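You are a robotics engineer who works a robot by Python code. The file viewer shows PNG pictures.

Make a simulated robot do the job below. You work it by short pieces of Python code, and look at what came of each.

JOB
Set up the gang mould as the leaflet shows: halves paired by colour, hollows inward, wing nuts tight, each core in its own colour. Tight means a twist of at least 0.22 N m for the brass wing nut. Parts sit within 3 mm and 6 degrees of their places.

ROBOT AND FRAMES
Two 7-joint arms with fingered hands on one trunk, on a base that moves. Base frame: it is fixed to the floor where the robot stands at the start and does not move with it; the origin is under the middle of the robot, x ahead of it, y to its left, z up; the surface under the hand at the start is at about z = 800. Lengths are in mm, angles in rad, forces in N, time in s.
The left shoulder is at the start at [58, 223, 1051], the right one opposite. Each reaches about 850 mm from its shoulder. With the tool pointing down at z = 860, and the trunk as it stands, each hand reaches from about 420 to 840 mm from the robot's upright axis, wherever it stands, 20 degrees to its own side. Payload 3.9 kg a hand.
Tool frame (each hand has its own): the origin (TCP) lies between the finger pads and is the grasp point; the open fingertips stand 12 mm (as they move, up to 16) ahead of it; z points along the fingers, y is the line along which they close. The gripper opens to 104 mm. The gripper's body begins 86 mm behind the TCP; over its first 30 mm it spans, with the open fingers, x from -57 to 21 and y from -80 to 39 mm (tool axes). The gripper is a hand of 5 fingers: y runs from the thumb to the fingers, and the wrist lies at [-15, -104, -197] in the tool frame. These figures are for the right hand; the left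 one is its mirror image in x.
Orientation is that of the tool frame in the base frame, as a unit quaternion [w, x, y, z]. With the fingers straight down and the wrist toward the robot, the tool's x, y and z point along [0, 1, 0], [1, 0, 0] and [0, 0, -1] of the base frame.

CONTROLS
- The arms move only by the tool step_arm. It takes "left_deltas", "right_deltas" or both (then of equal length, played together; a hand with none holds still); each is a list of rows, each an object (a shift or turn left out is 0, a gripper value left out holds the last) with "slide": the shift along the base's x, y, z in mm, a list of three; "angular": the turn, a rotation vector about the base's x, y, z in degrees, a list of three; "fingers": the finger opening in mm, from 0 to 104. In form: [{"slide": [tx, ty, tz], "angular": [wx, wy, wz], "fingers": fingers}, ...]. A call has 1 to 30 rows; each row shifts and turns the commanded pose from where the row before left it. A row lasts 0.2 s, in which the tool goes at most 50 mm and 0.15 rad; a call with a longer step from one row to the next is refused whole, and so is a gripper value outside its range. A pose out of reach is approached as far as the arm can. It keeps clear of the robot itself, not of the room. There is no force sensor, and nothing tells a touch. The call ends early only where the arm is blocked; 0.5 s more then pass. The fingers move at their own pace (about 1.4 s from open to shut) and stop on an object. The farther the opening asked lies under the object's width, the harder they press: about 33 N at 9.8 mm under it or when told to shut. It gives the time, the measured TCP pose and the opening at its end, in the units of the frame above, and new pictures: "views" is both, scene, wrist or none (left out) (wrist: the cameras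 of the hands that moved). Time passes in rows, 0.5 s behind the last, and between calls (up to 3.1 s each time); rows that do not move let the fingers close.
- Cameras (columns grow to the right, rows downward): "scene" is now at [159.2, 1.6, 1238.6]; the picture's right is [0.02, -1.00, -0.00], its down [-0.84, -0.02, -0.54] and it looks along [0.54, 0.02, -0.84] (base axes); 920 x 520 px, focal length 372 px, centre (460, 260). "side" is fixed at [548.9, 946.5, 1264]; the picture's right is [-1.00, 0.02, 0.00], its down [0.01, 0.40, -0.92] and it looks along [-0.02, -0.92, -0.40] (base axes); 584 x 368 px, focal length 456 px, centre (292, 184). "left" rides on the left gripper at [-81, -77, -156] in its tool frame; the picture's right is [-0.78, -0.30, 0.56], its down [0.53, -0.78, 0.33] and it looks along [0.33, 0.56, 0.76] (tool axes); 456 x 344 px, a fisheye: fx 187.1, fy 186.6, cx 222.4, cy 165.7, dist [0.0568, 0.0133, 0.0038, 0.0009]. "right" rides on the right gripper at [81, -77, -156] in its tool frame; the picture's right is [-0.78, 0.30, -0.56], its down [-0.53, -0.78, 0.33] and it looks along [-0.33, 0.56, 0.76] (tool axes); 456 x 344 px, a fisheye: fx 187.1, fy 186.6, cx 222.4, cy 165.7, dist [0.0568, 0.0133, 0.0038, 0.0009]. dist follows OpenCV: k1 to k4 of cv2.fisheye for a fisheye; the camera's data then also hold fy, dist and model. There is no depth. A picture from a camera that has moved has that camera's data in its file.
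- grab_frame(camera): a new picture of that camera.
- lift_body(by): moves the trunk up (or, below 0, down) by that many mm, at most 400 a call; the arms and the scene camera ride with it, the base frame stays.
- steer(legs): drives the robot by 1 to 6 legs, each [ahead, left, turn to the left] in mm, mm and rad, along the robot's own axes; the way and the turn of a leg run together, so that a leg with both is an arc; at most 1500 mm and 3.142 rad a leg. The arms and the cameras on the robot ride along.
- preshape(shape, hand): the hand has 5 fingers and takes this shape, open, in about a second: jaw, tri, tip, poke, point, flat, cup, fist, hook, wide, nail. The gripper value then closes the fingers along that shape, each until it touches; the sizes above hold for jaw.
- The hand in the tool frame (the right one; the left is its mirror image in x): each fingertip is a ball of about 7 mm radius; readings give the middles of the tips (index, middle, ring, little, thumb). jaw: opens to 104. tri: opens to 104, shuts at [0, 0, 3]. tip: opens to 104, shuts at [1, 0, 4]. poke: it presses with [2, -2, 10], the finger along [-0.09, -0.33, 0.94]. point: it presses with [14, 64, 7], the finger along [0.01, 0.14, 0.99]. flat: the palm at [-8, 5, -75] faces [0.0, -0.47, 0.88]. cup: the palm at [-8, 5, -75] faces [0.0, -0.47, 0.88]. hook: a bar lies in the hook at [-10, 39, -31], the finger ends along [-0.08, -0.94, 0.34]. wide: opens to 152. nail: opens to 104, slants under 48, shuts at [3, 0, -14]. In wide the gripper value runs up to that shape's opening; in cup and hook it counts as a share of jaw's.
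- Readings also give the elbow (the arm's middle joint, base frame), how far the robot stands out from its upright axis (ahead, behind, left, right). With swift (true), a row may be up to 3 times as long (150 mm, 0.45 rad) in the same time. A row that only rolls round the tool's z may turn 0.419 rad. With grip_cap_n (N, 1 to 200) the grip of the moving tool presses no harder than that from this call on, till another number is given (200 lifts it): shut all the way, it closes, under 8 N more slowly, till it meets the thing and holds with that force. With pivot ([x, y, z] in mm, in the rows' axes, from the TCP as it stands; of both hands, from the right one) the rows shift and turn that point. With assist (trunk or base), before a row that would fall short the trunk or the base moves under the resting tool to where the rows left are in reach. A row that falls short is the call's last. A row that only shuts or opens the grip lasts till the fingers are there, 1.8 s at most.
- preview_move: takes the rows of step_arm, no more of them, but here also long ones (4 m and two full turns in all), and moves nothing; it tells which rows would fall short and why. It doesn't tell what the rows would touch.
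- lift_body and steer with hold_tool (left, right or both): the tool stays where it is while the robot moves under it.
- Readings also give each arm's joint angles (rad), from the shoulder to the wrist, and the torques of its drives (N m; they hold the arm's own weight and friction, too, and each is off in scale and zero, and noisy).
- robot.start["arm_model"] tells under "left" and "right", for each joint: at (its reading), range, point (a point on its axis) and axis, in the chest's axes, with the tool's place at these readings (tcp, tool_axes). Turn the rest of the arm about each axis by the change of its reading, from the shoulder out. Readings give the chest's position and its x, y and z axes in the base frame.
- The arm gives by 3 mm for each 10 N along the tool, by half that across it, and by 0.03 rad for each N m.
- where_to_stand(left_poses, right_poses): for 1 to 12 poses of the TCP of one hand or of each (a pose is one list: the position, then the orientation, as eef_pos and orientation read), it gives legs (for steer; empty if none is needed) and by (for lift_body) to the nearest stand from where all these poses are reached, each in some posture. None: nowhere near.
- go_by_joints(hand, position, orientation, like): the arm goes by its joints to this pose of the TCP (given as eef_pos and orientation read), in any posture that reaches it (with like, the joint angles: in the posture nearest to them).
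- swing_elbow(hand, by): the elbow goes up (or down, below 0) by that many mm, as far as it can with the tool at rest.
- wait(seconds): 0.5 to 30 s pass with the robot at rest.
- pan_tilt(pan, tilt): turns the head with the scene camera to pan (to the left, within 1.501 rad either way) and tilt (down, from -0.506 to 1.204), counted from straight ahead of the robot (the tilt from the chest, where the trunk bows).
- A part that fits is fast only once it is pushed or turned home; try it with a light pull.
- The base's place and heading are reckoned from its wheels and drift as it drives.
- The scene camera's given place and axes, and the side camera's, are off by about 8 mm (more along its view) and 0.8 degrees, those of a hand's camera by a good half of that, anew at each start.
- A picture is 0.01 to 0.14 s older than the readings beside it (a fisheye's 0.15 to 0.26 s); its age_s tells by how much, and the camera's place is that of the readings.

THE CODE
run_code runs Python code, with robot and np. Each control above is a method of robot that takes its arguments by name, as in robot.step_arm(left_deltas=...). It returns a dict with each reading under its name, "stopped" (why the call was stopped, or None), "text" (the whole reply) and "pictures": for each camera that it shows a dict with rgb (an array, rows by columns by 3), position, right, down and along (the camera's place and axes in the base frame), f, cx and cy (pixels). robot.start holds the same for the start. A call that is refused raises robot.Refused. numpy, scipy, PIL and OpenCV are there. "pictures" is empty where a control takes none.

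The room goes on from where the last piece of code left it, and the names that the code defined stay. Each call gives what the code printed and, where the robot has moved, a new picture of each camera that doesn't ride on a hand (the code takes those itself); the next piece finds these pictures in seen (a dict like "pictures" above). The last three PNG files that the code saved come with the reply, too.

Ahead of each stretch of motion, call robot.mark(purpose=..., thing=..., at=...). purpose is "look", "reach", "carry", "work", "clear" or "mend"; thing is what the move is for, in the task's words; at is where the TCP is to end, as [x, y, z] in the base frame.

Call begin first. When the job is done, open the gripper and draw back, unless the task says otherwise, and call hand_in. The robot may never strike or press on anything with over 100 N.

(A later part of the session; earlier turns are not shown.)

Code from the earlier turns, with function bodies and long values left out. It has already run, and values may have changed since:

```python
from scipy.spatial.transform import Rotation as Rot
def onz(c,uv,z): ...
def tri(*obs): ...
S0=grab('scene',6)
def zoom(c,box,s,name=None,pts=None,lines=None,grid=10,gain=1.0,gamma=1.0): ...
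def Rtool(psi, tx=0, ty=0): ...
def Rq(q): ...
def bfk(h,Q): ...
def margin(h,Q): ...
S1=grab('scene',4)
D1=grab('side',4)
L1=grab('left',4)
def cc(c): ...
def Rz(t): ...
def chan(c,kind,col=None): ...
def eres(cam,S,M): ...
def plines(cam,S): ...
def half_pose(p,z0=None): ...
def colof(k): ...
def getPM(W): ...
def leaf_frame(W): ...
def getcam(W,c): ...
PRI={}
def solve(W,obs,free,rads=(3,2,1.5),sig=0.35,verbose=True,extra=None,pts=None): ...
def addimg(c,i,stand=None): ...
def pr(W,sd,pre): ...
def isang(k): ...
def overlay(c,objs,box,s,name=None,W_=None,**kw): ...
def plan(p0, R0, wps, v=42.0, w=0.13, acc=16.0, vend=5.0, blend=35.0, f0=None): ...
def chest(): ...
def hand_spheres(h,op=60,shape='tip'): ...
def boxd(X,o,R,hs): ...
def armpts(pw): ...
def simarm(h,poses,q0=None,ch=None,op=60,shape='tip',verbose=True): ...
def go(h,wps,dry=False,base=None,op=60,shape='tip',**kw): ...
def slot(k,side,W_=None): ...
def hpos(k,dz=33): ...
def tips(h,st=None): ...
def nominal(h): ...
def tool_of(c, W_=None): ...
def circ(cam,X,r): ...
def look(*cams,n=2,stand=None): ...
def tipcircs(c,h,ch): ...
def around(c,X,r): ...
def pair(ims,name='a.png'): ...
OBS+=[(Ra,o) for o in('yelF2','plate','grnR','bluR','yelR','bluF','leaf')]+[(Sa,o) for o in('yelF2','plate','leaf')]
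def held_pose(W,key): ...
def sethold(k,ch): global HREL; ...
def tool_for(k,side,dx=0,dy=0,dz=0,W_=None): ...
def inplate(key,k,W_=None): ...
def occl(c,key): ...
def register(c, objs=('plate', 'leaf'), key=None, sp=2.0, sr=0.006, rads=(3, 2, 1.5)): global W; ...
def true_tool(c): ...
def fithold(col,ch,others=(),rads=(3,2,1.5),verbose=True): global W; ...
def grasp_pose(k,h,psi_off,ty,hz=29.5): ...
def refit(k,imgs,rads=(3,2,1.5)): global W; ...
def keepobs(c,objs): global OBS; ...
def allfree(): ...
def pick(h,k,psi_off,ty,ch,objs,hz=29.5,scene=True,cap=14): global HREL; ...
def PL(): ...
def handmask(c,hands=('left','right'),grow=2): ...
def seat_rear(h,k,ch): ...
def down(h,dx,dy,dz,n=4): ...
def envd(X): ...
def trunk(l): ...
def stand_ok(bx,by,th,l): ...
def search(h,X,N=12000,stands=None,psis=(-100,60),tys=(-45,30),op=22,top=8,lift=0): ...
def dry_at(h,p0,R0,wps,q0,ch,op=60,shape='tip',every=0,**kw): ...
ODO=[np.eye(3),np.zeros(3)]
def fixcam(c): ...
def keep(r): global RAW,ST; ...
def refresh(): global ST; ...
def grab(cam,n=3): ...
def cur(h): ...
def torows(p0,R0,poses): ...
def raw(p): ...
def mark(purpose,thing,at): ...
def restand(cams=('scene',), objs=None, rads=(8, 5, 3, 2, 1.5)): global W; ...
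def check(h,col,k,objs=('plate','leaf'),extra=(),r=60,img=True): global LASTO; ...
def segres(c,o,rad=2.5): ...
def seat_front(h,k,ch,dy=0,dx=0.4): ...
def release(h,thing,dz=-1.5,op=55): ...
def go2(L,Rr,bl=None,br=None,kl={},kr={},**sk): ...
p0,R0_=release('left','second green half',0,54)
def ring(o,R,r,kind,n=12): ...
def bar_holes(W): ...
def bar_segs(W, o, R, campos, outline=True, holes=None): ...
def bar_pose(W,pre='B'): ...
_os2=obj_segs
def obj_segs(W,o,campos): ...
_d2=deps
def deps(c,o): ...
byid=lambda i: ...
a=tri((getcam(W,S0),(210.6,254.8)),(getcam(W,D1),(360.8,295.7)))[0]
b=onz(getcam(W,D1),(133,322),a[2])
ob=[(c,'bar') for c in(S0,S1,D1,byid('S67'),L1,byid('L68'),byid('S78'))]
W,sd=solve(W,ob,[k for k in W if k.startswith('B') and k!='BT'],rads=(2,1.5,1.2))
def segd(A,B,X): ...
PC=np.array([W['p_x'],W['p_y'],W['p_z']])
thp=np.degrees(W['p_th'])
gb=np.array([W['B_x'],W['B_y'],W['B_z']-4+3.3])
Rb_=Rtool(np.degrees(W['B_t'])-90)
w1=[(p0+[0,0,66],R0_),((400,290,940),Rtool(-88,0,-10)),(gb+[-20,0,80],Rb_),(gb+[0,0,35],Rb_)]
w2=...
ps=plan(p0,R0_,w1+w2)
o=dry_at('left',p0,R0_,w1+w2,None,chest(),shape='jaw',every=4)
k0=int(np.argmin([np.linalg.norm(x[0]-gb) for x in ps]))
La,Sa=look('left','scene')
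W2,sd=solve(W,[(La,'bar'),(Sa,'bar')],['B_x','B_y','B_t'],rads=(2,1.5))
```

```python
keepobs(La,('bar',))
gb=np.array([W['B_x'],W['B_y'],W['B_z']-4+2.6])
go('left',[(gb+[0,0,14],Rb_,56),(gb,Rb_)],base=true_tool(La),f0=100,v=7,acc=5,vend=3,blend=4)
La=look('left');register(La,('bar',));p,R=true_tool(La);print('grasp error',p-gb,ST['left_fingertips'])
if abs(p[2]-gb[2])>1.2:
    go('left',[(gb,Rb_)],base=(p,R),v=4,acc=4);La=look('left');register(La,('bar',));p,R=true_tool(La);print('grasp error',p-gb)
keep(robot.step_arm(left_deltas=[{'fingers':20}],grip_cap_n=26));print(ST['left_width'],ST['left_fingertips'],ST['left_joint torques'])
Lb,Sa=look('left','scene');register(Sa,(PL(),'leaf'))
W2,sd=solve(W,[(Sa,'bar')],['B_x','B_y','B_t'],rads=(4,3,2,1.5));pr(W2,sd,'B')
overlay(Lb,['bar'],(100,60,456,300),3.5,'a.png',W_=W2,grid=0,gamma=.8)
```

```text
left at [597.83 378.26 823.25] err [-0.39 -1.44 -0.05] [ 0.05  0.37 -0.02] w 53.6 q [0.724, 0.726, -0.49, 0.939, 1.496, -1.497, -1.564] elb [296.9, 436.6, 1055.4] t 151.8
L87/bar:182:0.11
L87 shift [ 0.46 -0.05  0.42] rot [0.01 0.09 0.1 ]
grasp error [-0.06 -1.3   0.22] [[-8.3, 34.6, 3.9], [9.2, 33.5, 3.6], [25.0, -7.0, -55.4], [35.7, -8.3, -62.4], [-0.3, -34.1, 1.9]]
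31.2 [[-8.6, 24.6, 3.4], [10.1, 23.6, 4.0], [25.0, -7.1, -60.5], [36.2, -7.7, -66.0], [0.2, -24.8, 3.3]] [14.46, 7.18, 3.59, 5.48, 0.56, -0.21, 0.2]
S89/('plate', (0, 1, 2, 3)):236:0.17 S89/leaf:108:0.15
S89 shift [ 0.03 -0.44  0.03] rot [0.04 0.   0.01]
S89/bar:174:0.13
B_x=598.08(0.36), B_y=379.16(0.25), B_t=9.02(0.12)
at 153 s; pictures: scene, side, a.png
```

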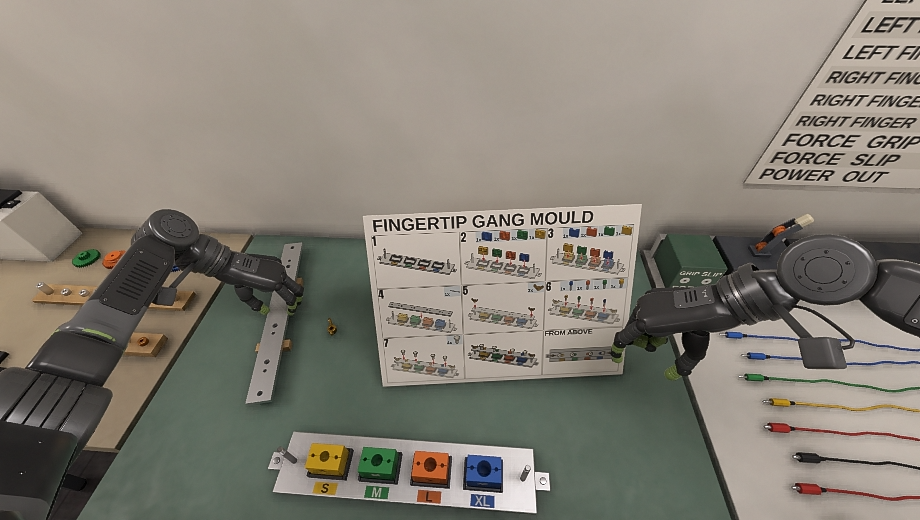

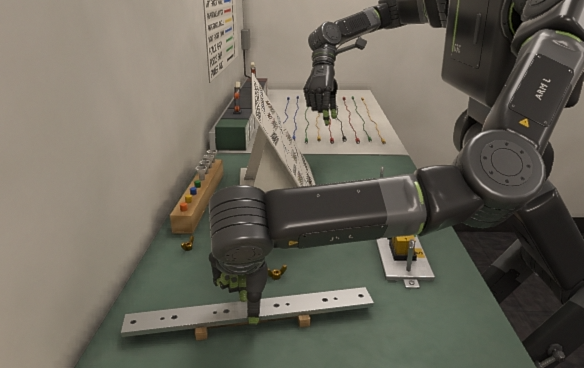

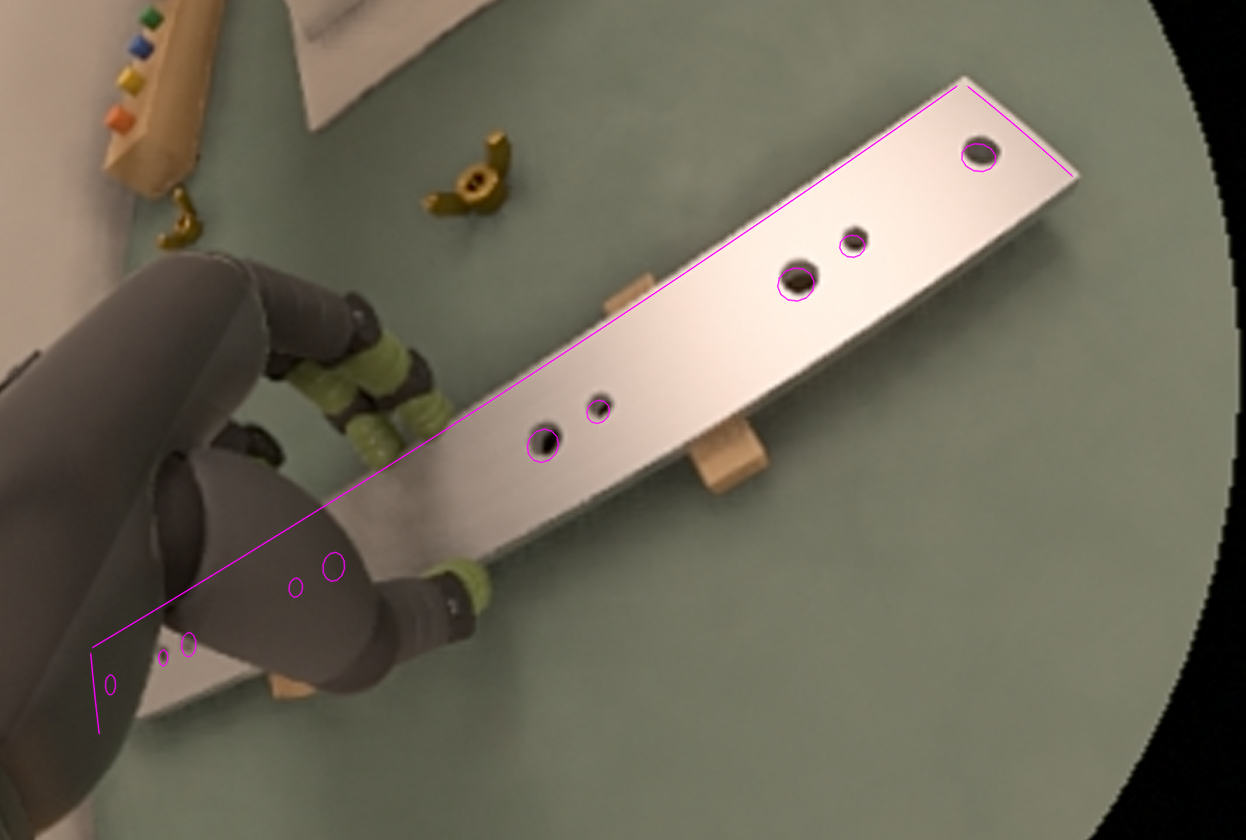

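```python
register(Lb,('bar',));p0,R0_=true_tool(Lb)
BREL=(R0_.T@(bar_pose(W)[0]-p0),R0_.T@bar_pose(W)[1])
mark('carry','clamp bar',PC+[0,0,47])
go('left',[(p0+[0,0,55],R0_)],base=(p0,R0_),v=16,acc=6)
def setbar(ch):
    p,R=true_tool(ch);o=p+R@BREL[0];Rb=R@BREL[1];t,b,a=Rot.from_matrix(Rb).as_euler('ZYX')
    W.update(BH_x=o[0],BH_y=o[1],BH_z=o[2],BH_t=t,BH_a=a,BH_b=b);PRI['BH_a']=(a,.02);PRI['BH_z']=(o[2],1.5)
def fitbar(ch,oth=(),rads=(5,3,2,1.5),o='barH'):
    global W,BREL
    setbar(ch);W,sd=solve(W,[(c,o) for c in(ch,)+tuple(oth)],['BH_'+k for k in'xyztab'],rads=rads)
    p,R=true_tool(ch);b,Rb=bar_pose(W,'BH');BREL=(R.T@(b-p),R.T@Rb)
    print('bar',b,'yaw,roll,pitch',np.degrees([W['BH_t'],W['BH_a'],W['BH_b']]),'sd',np.array([sd['BH_'+k] for k in'xyz']),np.degrees([sd['BH_'+k] for k in'tab']),'in hand',BREL[0],np.degrees(Rot.from_matrix(BREL[1]).as_euler('ZYX')))
_os3=obj_segs
def obj_segs(W,o,campos):
    if o=='barH': return bar_segs(W,*bar_pose(W,'BH'),campos,outline=False)
    if o=='barO': return bar_segs(W,*bar_pose(W,'BH'),campos,outline=True)
    return _os3(W,o,campos)
def deps(c,o):
    d=_d2(c,o);return d+('B',) if o in('bar','barH','barO') else d
La,Sa,Da=look('left','scene','side');register(Sa,(PL(),'leaf'))
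print(np.degrees(Rot.from_matrix(BREL[1]).as_euler('ZYX')),BREL[0]);fitbar(La,(Sa,Da),o='barO');print(ST['left_width'],ST['left_joint torques'])
pair([overlay(La,['barO'],(100,60,456,300),2.2,grid=0,gamma=.8),overlay(Da,['barO'],(100,240,390,350),2.6,grid=0)])
```

```text
L88/bar:168:0.12
L88 shift [ 1.39  1.09 -0.55] rot [0.11 0.03 0.18]
left at [596.77 378.46 879.11] err [-1.67 -1.23  0.72] [ 0.08  0.08 -0.24] w 31.0 q [0.752, 0.782, -0.464, 1.068, 1.517, -1.574, -1.447] elb [295.0, 450.2, 1068.9] t 154.7
S91/('plate', (0, 1, 2, 3)):236:0.16 S91/leaf:108:0.13
S91 shift [ 0.04 -0.3  -0.04] rot [0.03 0.   0.  ]
[  0.22   0.25 179.85] [-0.22 -0.04 -1.31]
L90/barO:168:0.26 S91/barO:167:0.26 D92/barO:284:0.26
bar [596.85 378.75 879.48] yaw,roll,pitch [9.28 0.51 0.03] sd [0.19 0.19 0.16] [0.08 0.57 0.08] in hand [ 0.12 -0.28 -0.37] [  -0.2     0.29 -179.75]
31.0 [15.83, 7.96, 4.6, 5.81, 0.83, -0.07, 0.19]
at 155 s; pictures: scene, side, a.png
```

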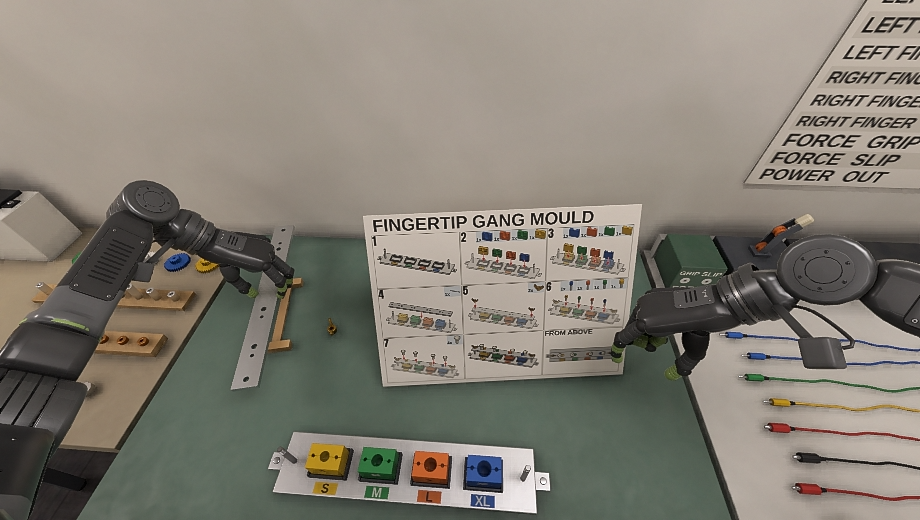

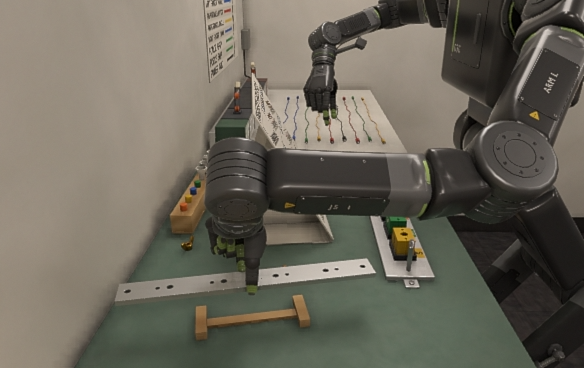

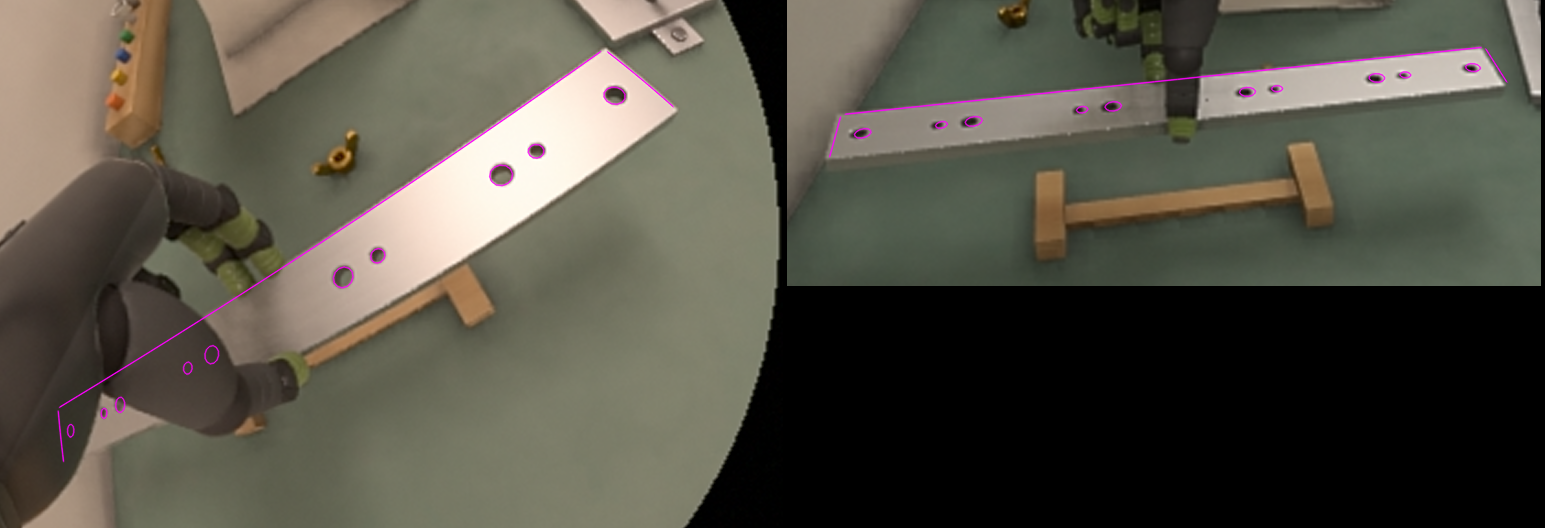

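```python
def bar_tool(dx=0,dy=0,ztop=886.5,dyaw=0,pitch=0):
    Rb=Rz(W['p_th']-np.pi/2+np.radians(dyaw))@Rot.from_euler('y',pitch,degrees=True).as_matrix()
    o=np.array([W['p_x'],W['p_y'],ztop])+Rz(W['p_th'])@[dx,dy,0];R=Rb@BREL[1].T;return o-R@BREL[0],R
p,R=bar_tool(ztop=888);p0,R0_=true_tool(La)
wp=[((425,398,905),Rtool(-88)),((350,330,905),Rtool(-135)),((328,175,905),Rtool(-175)),(p+[0,12,14],R),(p,R)]
go('left',wp,base=(p0,R0_),v=34,w=.105,acc=9,vend=3,blend=40)
La,Sa,Ra,Da=look('left','scene','right','side')
pair([zoom(La,(0,0,456,344),1.7,grid=0),zoom(Ra,(0,0,456,344),1.7,grid=0)]);zoom(Sa,(230,400,600,520),4.2,'b.png',grid=20)
```

```text
left at [319.82  93.67 887.02] err [ 0.78 -0.42 -0.61] [-0.16  0.05  0.33] w 20.5 q [0.988, 0.525, -1.412, 2.023, 1.695, -1.747, -1.672] elb [367.3, 370.2, 1069.8] t 161.4
at 161 s; pictures: scene, side, a.png, b.png
```

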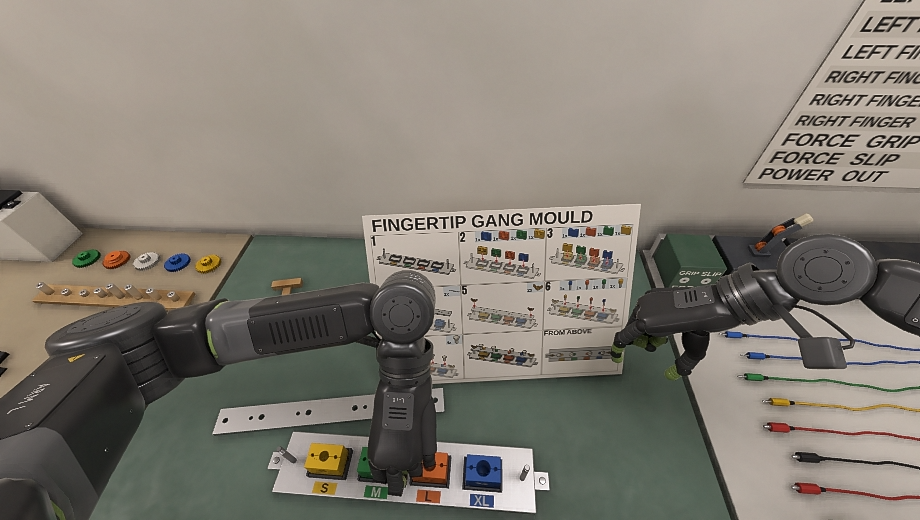

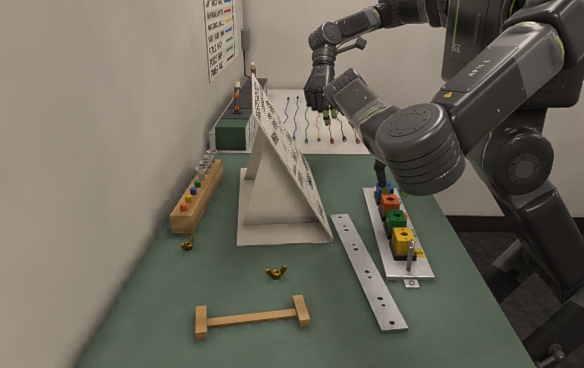

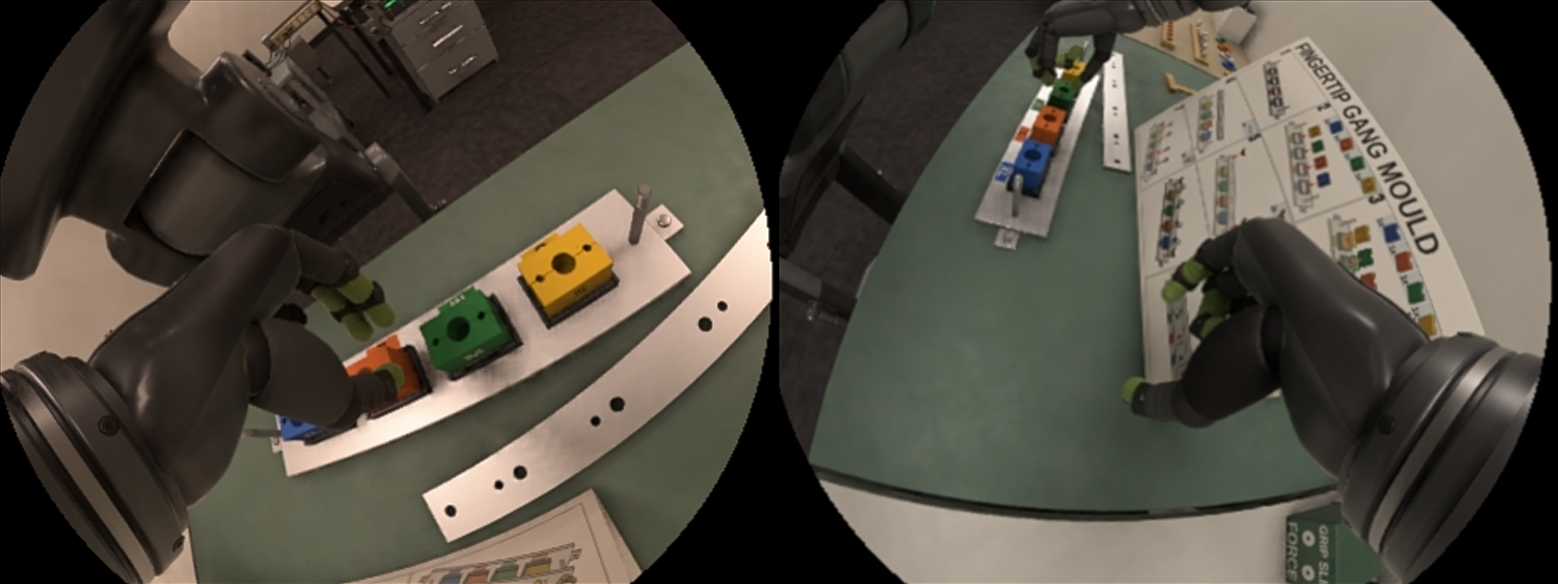

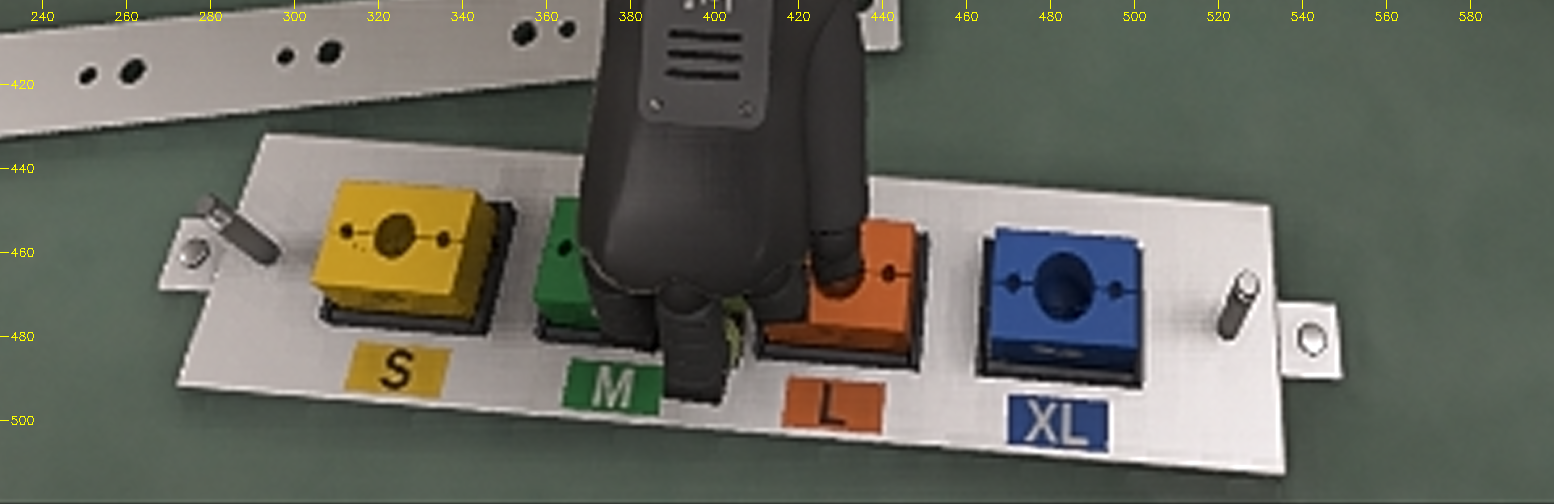

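```python
W0=dict(W)
register(Sa,(PL(),));cam=getcam(W,Sa)
a=onz(cam,(224.5,421),811.7);b=onz(cam,(435.5,400.5),811.7);print(a,b,np.linalg.norm(a-b))
W.update(B_x=(a[0]+b[0])/2,B_y=(a[1]+b[1])/2,B_z=811.7,B_t=np.arctan2(b[1]-a[1],b[0]-a[0]))
OBS=[x for x in OBS if x[1]!='bar']
register(La,(PL(),));register(Ra,(PL(),))
W,sd=solve(W,[(c,'bar') for c in(Sa,La,Da,Ra)],['B_x','B_y','B_t','B_z'],rads=(4,2,1.5));pr(W,sd,'B')
W2,sd=solve(W,[(c,'leaf') for c in(Sa,Ra,La)],['lf_x','lf_y','lf_t'],rads=(5,3,1.5));print([(k,round(W2[k]-W[k],4)) for k in('lf_x','lf_y','lf_t')])
o,Rb=bar_pose(W);p,R=leaf_frame(W);Rt=Rz(W['lf_t'])
for s in(-150,-100,-50,0,50,100,150,187):
    e=o+Rb@[s,20,0];f=o+Rb@[s,-20,0];print(s,'rear edge',e.round(),'to leaf foot',((e-p)@Rt)[:2].round(),'front edge in plate',(Rz(W['p_th']).T@(f-PC))[:2].round())
pair([overlay(Sa,['bar','leaf'],(200,340,560,520),3,grid=0),overlay(Da,['bar'],(300,180,450,345),3.3,grid=0)])
```

```text
S94/('plate', (0, 1, 2, 3)):214:0.15
S94 shift [-0.09 -0.01  0.39] rot [-0.01 -0.   -0.  ]
[386.8  399.86 811.7 ] [423.75  56.21 811.7 ] 345.6335209178511
L93/('plate', (0, 1, 2, 3)):0:0.00
L93 shift [0. 0. 0.] rot [0. 0. 0.]
R95/('plate', (0, 1, 2, 3)):114:0.14
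R95 shift [-0.11  0.21 -0.2 ] rot [-0.02  0.02  0.14]
S94/bar:206:0.12 L93/bar:0:0.00 D96/bar:213:0.09 R95/bar:156:0.12
B_x=406.12(0.13), B_y=227.92(0.21), B_t=-83.89(0.07), B_z=810.76(0.18)
S94/leaf:81:0.17 R95/leaf:77:0.29 L93/leaf:0:0.00
[('lf_x', np.float64(0.2231)), ('lf_y', np.float64(-0.3827)), ('lf_t', np.float64(0.0015))]
-150 rear edge [410. 379. 811.] to leaf foot [-26. 441.] front edge in plate [ 35. 283.]
-100 rear edge [415. 329. 811.] to leaf foot [-24. 391.] front edge in plate [ 43. 234.]
-50 rear edge [421. 280. 811.] to leaf foot [-22. 341.] front edge in plate [ 52. 185.]
0 rear edge [426. 230. 811.] to leaf foot [-19. 291.] front edge in plate [ 60. 135.]
50 rear edge [431. 180. 811.] to leaf foot [-17. 241.] front edge in plate [68. 86.]
100 rear edge [437. 131. 811.] to leaf foot [-15. 191.] front edge in plate [76. 37.]
150 rear edge [442.  81. 811.] to leaf foot [-13. 141.] front edge in plate [ 84. -13.]
187 rear edge [446.  44. 811.] to leaf foot [-11. 104.] front edge in plate [ 90. -49.]
at 161 s; pictures: a.png
```

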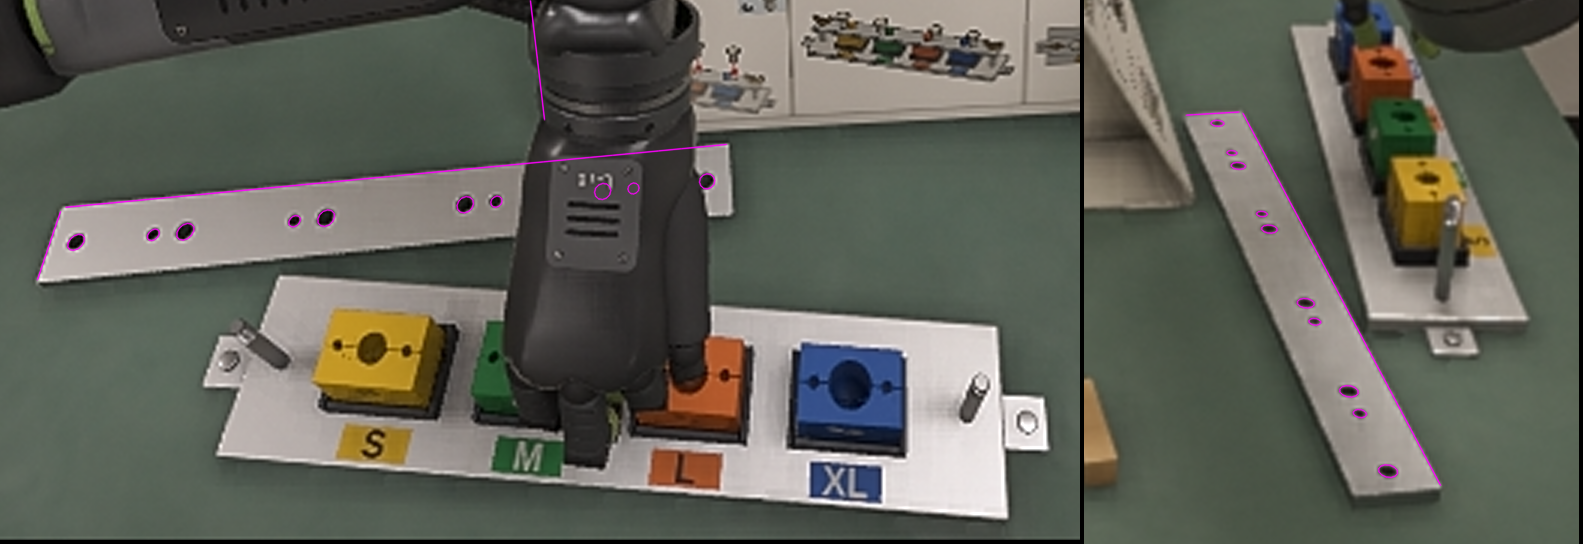

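```python
def handmask(c,hands=('left','right'),grow=2):
    st=c['st'];Cs=[];rs=[]
    cp,ca=np.array(st['chest position']),np.array(st['chest axes']).T
    for h in hands:
        C,r=hand_spheres(h,st[h+'_width']+2,st[h+'_shape']);R=Rq(st[h+'_orientation']);r=r.copy()
        r[9]=6.5;r[12]=3;r[13]=6
        if c['name']==h: k=[i for i in range(len(r)) if i not in(3,4)];C=C[k];r=r[k]*np.where(r[k]>30,.85,1)
        Cs.append(C@R.T+st[h+'_eef_pos']);rs.append(r+grow)
        pw=bfk(h,np.array([st[h+'_joint angles']]))[2][0]@ca.T+cp;X,ra=armpts(pw);Cs.append(X);rs.append(ra)
    C=np.vstack(Cs);r=np.concatenate(rs);o=c['position'];k=np.linalg.norm(C-o,axis=1)>r+12;C=C[k];r=r[k]
    def m(X,U):
        d=X-o;L=np.linalg.norm(d,axis=1);d=d/L[:,None];t=np.clip(d@(C-o).T,0,L[:,None])
        return (np.linalg.norm(o+d[:,None]*t[...,None]-C,axis=2)>r).all(1)
    return m
La['mask']=handmask(La);register(La,(PL(),'bar'));keepobs(La,(PL(),))
gb=np.array([W['B_x'],W['B_y'],W['B_z']]);Rb_=Rtool(np.degrees(W['B_t'])-90)
mark('mend','clamp bar',gb)
go('left',[((385,195,893),Rtool(-176)),(gb+[0,0,62],Rb_)],base=true_tool(La))
keep(robot.preshape(shape='nail',hand='left'));print(ST['left_fingertips'],ST['left_width'])
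go('left',[(gb+[0,0,40],Rb_,48)],f0=ST['left_width'],v=5,acc=5);print(ST['left_fingertips'],ST['left_width'])
La,Sa,Ra,Da=look('left','scene','right','side')
X=gb+[0,0,50]
pair([zoom(c,around(c,X,r),520/2/r,grid=0,gamma=.6,lines=tipcircs(c,'left',La)) for c,r in((La,75),(Ra,30),(Da,55))])
```

```text
L93/('plate', (0, 1, 2, 3)):150:0.12 L93/bar:340:0.07
L93 shift [-0.63 -0.34  0.29] rot [-0.11 -0.03  0.09]
left at [407.09 231.59 872.54] err [ 0.97  3.67 -0.23] [ 0.05  0.35 -0.33] w 20.5 q [0.997, 0.84, -1.314, 1.796, 1.721, -1.808, -2.073] elb [318.0, 452.8, 1104.2] t 163.3
[[-0.5, 58.2, 2.1], [9.6, -3.8, -44.5], [24.2, -6.8, -55.1], [37.3, -8.4, -62.6], [0.1, -59.2, 1.8]] 92.0
left at [404.98 226.35 849.09] err [-1.14 -1.57 -1.68] [ 0.19 -0.02  0.18] w 50.1 q [0.981, 0.822, -1.354, 1.768, 1.686, -1.754, -2.086] elb [316.7, 452.0, 1099.8] t 165.7
[[-1.0, 30.9, -12.0], [8.8, -4.3, -48.4], [24.9, -6.8, -55.5], [36.1, -8.1, -62.1], [-1.3, -30.3, -13.3]] 50.1
at 166 s; pictures: scene, side, a.png
```

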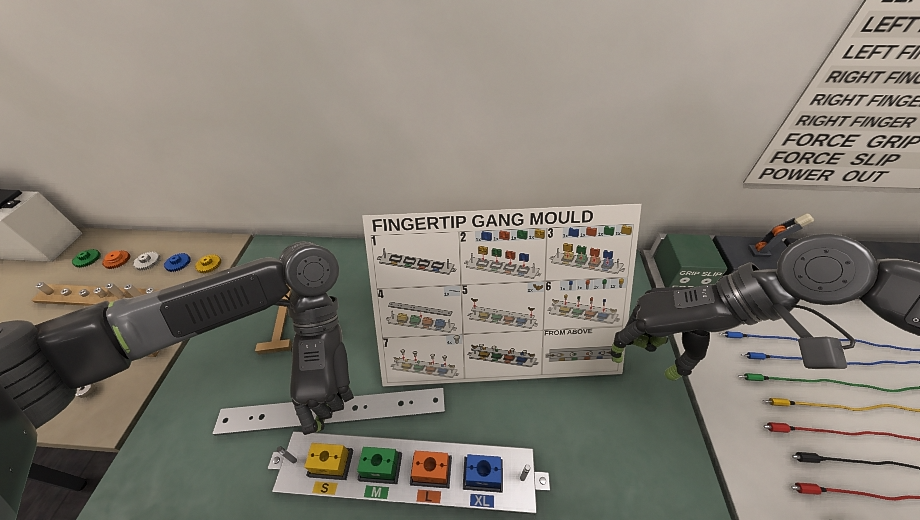

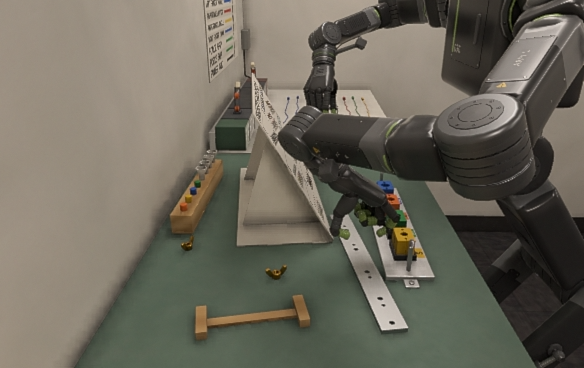

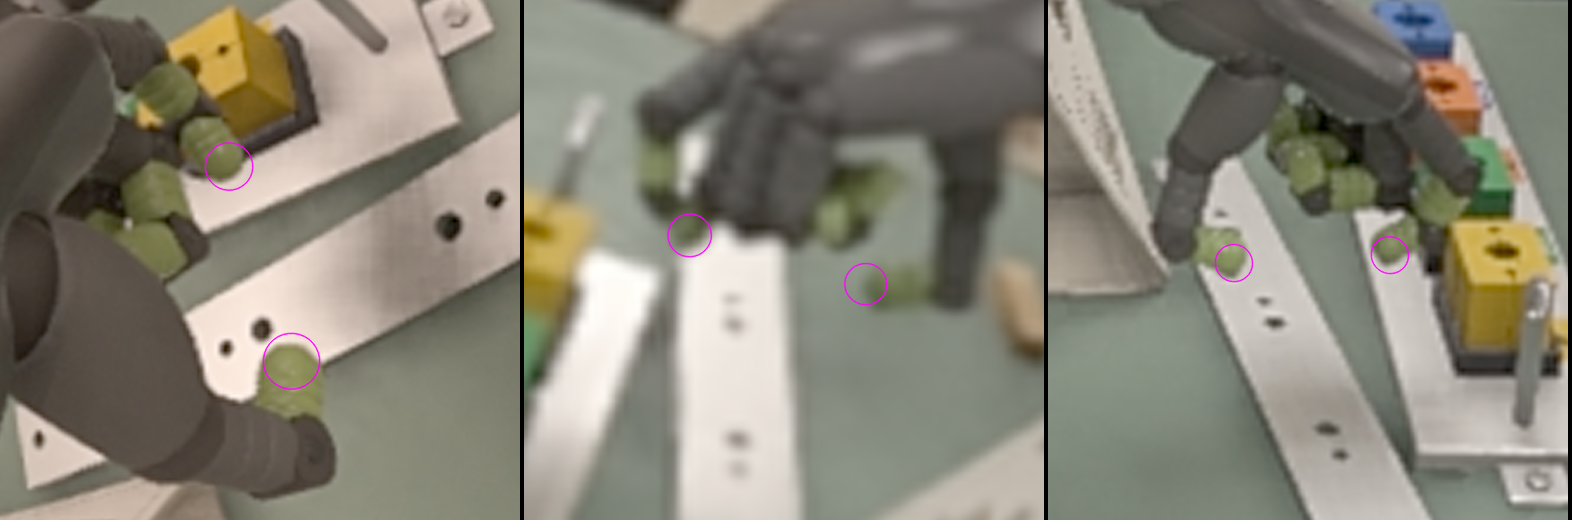

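```python
register(La,(PL(),'bar'))
gn=gb+Rb_@[0,-3,0];gn[2]=803+4-12.6
go('left',[(gn+[0,0,30],Rb_),(gn+[0,0,13],Rb_)],base=true_tool(La),v=10,acc=6,vend=3,blend=4)
La,Da,Sa=look('left','side','scene');register(La,(PL(),'bar'));p,R=true_tool(La);print(p-gn,ST['left_fingertips'],ST['left_joint torques'])
def tipsw(ch):
    p,R=true_tool(ch);return np.array(ST[ch['name']+'_fingertips'])[[0,4]]@R.T+p
o,Rb=bar_pose(W);print('tips in bar frame',(tipsw(La)-o)@Rb)
X=gb+[0,0,15]
pair([zoom(c,around(c,X,r),520/2/r,grid=0,gamma=.7,lines=[circ(getcam(W,c),x,5.5) for x in tipsw(La)]) for c,r in((La,70),(Da,45),(Sa,35))])
```

```text
L97/('plate', (0, 1, 2, 3)):18:0.33 L97/bar:191:0.08
L97 shift [ 1.11 -0.77  0.4 ] rot [-0.03 -0.03  0.06]
left at [409.   228.79 807.24] err [-0.11  0.55 -0.16] [-0.33 -0.07 -0.29] w 48.5 q [0.923, 0.787, -1.381, 1.669, 1.62, -1.7, -2.176] elb [313.7, 441.7, 1081.0] t 167.3
L101/('plate', (0, 1, 2, 3)):10:0.17 L101/bar:174:0.09
L101 shift [ 0.08 -0.74  0.38] rot [0.02 0.06 0.06]
[-0.1  -0.21 13.26] [[-1.3, 32.2, -13.5], [9.2, -3.7, -47.0], [24.9, -6.8, -55.5], [36.1, -8.1, -62.1], [-1.8, -30.5, -13.8]] [12.27, 4.01, 4.33, 3.84, 0.45, -0.43, 0.08]
tips in bar frame [[ -1.3  -29.31  10.4 ]
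 [ -1.56  33.39  10.67]]
at 167 s; pictures: scene, side, a.png
```

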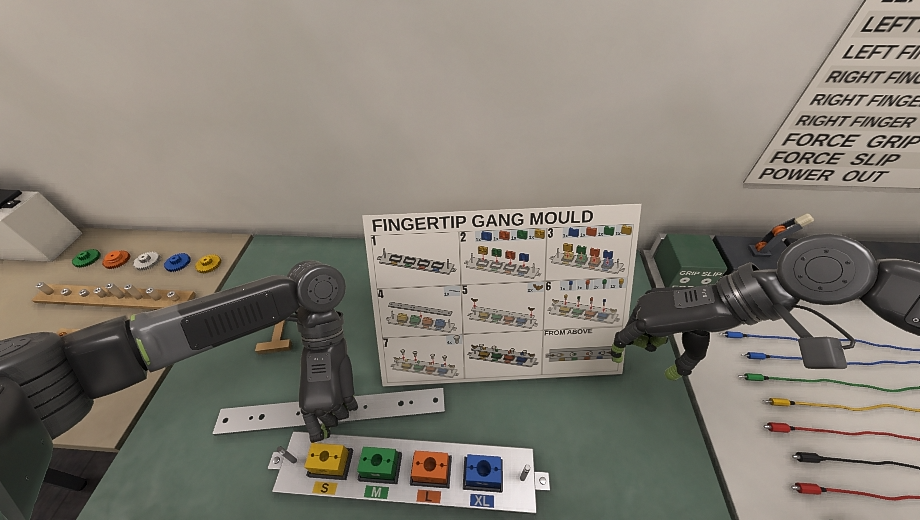

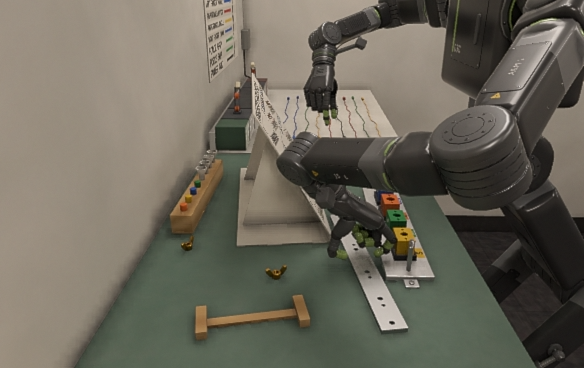

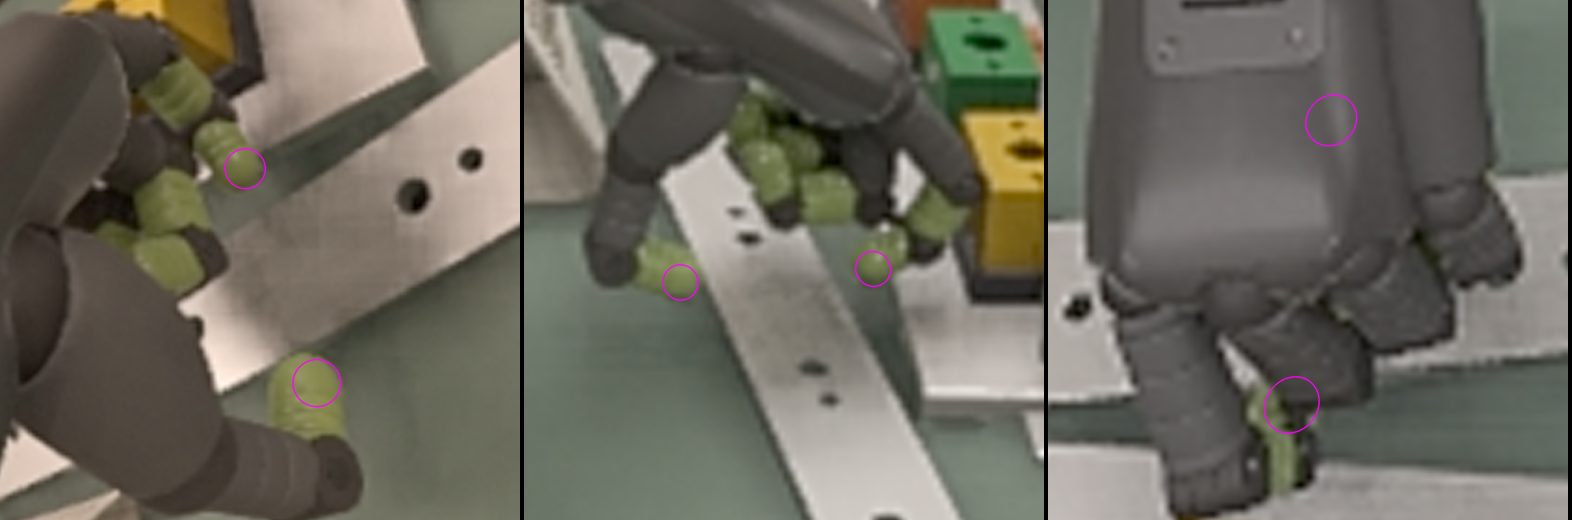

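```python
def nudge(h,steps,**kw):
    r=keep(robot.step_arm(**{h+'_deltas':[{'slide':[float(a) for a in ODO[0].T@np.array(s,float)]} for s in steps]},**kw))
    if r['stopped']:print(r['text'])
    return r
d=Rb_@[0.8,-1.3,0]
nudge('left',[[d[0],d[1],-4],[0,0,-4],[0,0,-3.5],[0,0,-2.5]])
La,Da=look('left','side');register(La,(PL(),'bar'));p,R=true_tool(La);print(p-gn,ST['left_fingertips'],ST['left_joint torques'],ST['left_width'])
print('tips in bar frame',(tipsw(La)-o)@Rb)
pair([overlay(c,['bar'],around(c,X,r),520/2/r,grid=0,gamma=.7,lines=[circ(getcam(W,c),x,5.5) for x in tipsw(La)]) for c,r in((La,70),(Da,45))])
```

```text
L104/('plate', (0, 1, 2, 3)):13:0.20 L104/bar:167:0.13
L104 shift [-0.2  -1.13  0.05] rot [0.03 0.03 0.13]
[ 1.39 -1.16  2.19] [[-0.8, 31.1, -15.1], [9.2, -3.7, -47.0], [24.9, -6.8, -55.5], [36.1, -8.1, -62.1], [-1.8, -30.5, -13.8]] [10.32, 2.99, 2.98, 2.28, -0.04, 0.09, -0.03] 48.5
tips in bar frame [[  0.26 -26.72   1.16]
 [ -0.38  34.87  -0.62]]
at 169 s; pictures: scene, side, a.png
```

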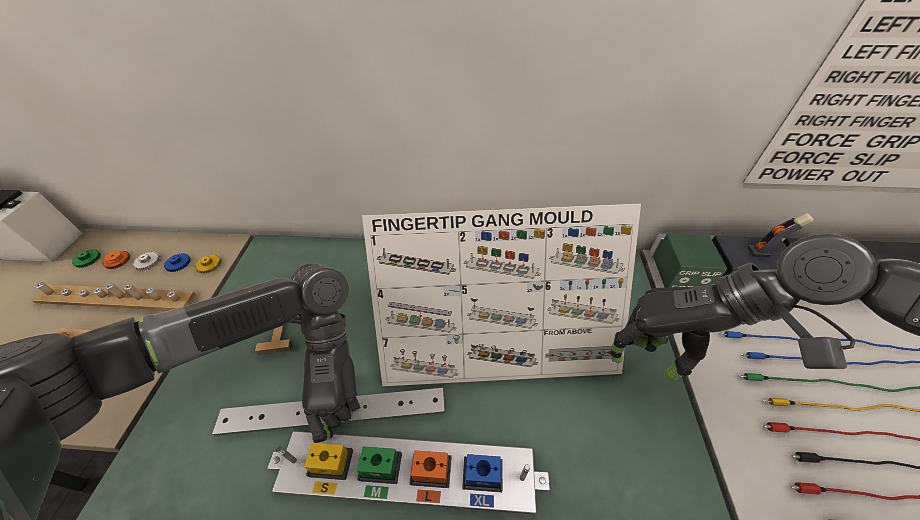

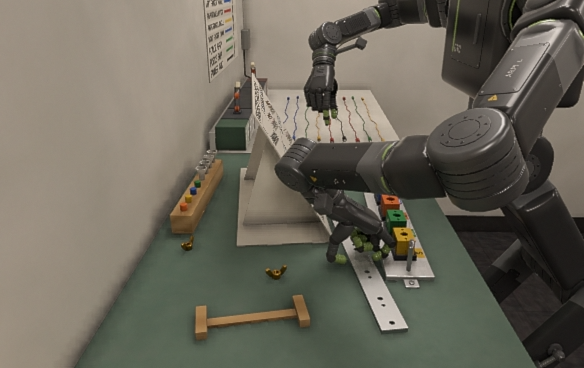

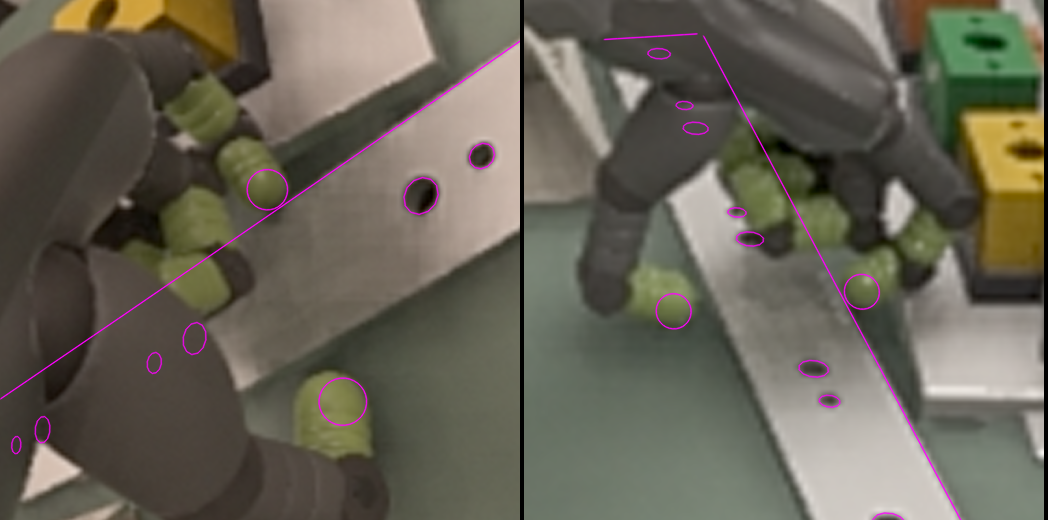

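```python
d=Rb_@[0,-2.5,0]
nudge('left',[[d[0],d[1],-1.2]]);print(ST['left_fingertips'],ST['left_joint torques'])
keep(robot.step_arm(left_deltas=[{'fingers':0}],grip_cap_n=7));print(ST['left_width'],ST['left_fingertips'],ST['left_joint torques'],ST['time_s'])
La,Da,Sa=look('left','side','scene');register(Sa,(PL(),'leaf'));register(La,(PL(),))
cam=getcam(W,Sa);W['B_x']+=5
W,sd=solve(W,[(c,'bar') for c in(Sa,Da,La)],['B_x','B_y','B_t','B_z'],rads=(4,3,2,1.5));pr(W,sd,'B')
o,Rb=bar_pose(W);print('tips in bar frame',(tipsw(La)-o)@Rb)
pair([overlay(c,['bar'],around(c,X,r),520/2/r,grid=0,gamma=.7,lines=[circ(getcam(W,c),x,5.5) for x in tipsw(La)]) for c,r in((La,70),(Da,45))])
```

```text
[[-1.2, 31.2, -14.4], [9.2, -3.7, -47.0], [24.9, -6.8, -55.5], [36.1, -8.1, -62.1], [-1.8, -30.5, -13.8]] [10.73, 3.44, 3.32, 2.14, -0.31, 0.09, 0.09]
39.5 [[-0.9, 27.5, -14.2], [9.0, -2.8, -55.2], [25.7, -6.6, -62.6], [36.0, -6.8, -68.7], [-1.2, -24.0, -15.5]] [11.76, 3.99, 3.8, 2.22, -0.38, 0.3, -0.01] 171.3
S108/('plate', (0, 1, 2, 3)):234:0.16 S108/leaf:108:0.14
S108 shift [-0.01 -0.42  0.01] rot [ 0.04 -0.01  0.01]
L106/('plate', (0, 1, 2, 3)):11:0.27
L106 shift [ 0.36 -0.4  -0.24] rot [-0.01 -0.05  0.06]
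S108/bar:213:0.15 D107/bar:126:0.10 L106/bar:167:0.14
B_x=408.70(0.11), B_y=229.02(0.13), B_t=-84.00(0.06), B_z=810.83(0.14)
tips in bar frame [[  0.69 -24.18  -0.14]
 [  0.61  27.33   0.76]]
at 171 s; pictures: scene, side, a.png
```

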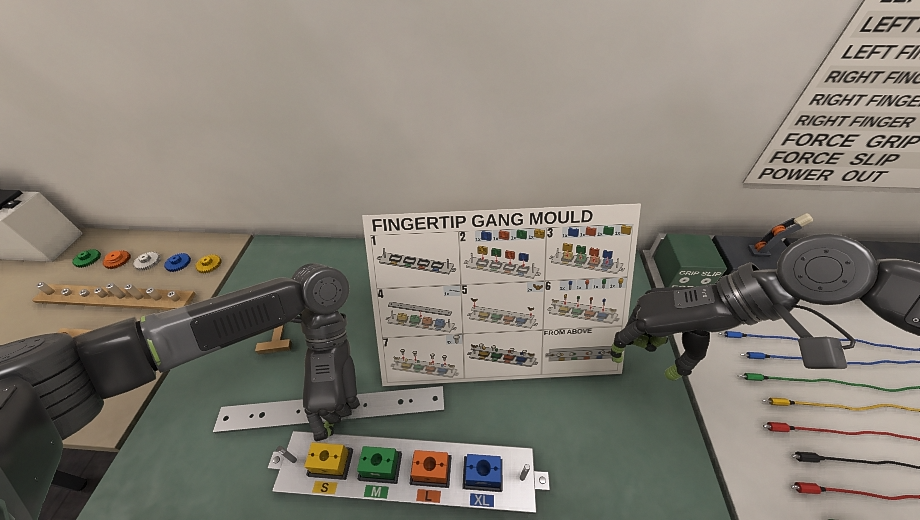

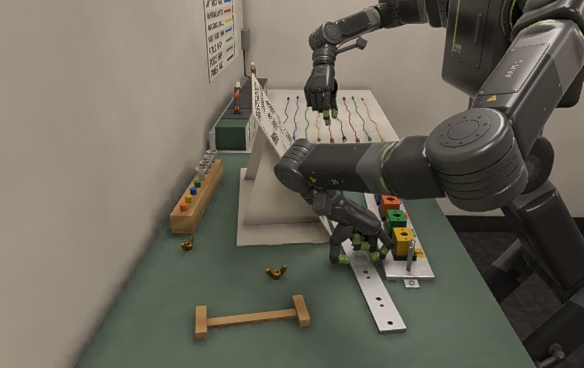

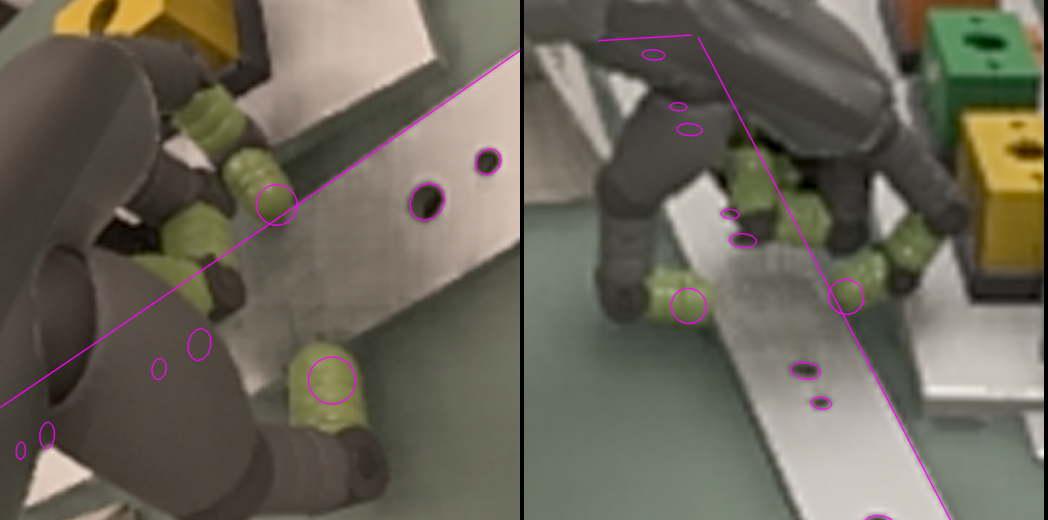

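```python
p0,R0_=true_tool(La);BREL=(R0_.T@(bar_pose(W)[0]-p0),R0_.T@bar_pose(W)[1]);print(BREL[0])
nudge('left',[[0,0,5],[0,0,5],[0,0,4]]);print(ST['left_width'],ST['left_fingertips'],ST['left_joint torques'],ST['time_s'])
La,Da,Sa=look('left','side','scene');register(Sa,(PL(),'leaf'));register(La,(PL(),));print(true_tool(La)[0]-p0)
fitbar(La,(Sa,Da),o='barO')
pair([overlay(c,['barO'],around(c,X,r),520/2/r,grid=0,gamma=.7,lines=[circ(getcam(W,c),x,5.5) for x in tipsw(La)]) for c,r in((La,70),(Da,45))])
```

```text
[ -1.69   3.32 -14.53]
30.7 [[-1.8, 21.9, -14.8], [8.3, -3.2, -50.6], [25.3, -7.7, -58.7], [37.3, -7.7, -65.0], [-2.3, -21.5, -16.6]] [12.72, 3.01, 4.22, 3.22, 0.46, -0.55, 0.11] 172.4
S111/('plate', (0, 1, 2, 3)):233:0.15 S111/leaf:108:0.13
S111 shift [-0.02 -0.4   0.06] rot [ 0.03 -0.    0.01]
L109/('plate', (0, 1, 2, 3)):10:0.06
L109 shift [ 0.3  -0.26 -0.24] rot [-0.01 -0.05  0.04]
[ 1.09  0.61 10.31]
L109/barO:171:0.12 S111/barO:215:0.11 D110/barO:135:0.14
bar [409.54 228.93 811.16] yaw,roll,pitch [-84.05   0.42  -0.15] sd [0.15 0.14 0.22] [0.06 0.65 0.09] in hand [-1.09  3.52 -4.58] [  -0.19   -0.13 -179.71]
at 173 s; pictures: scene, side, a.png
```

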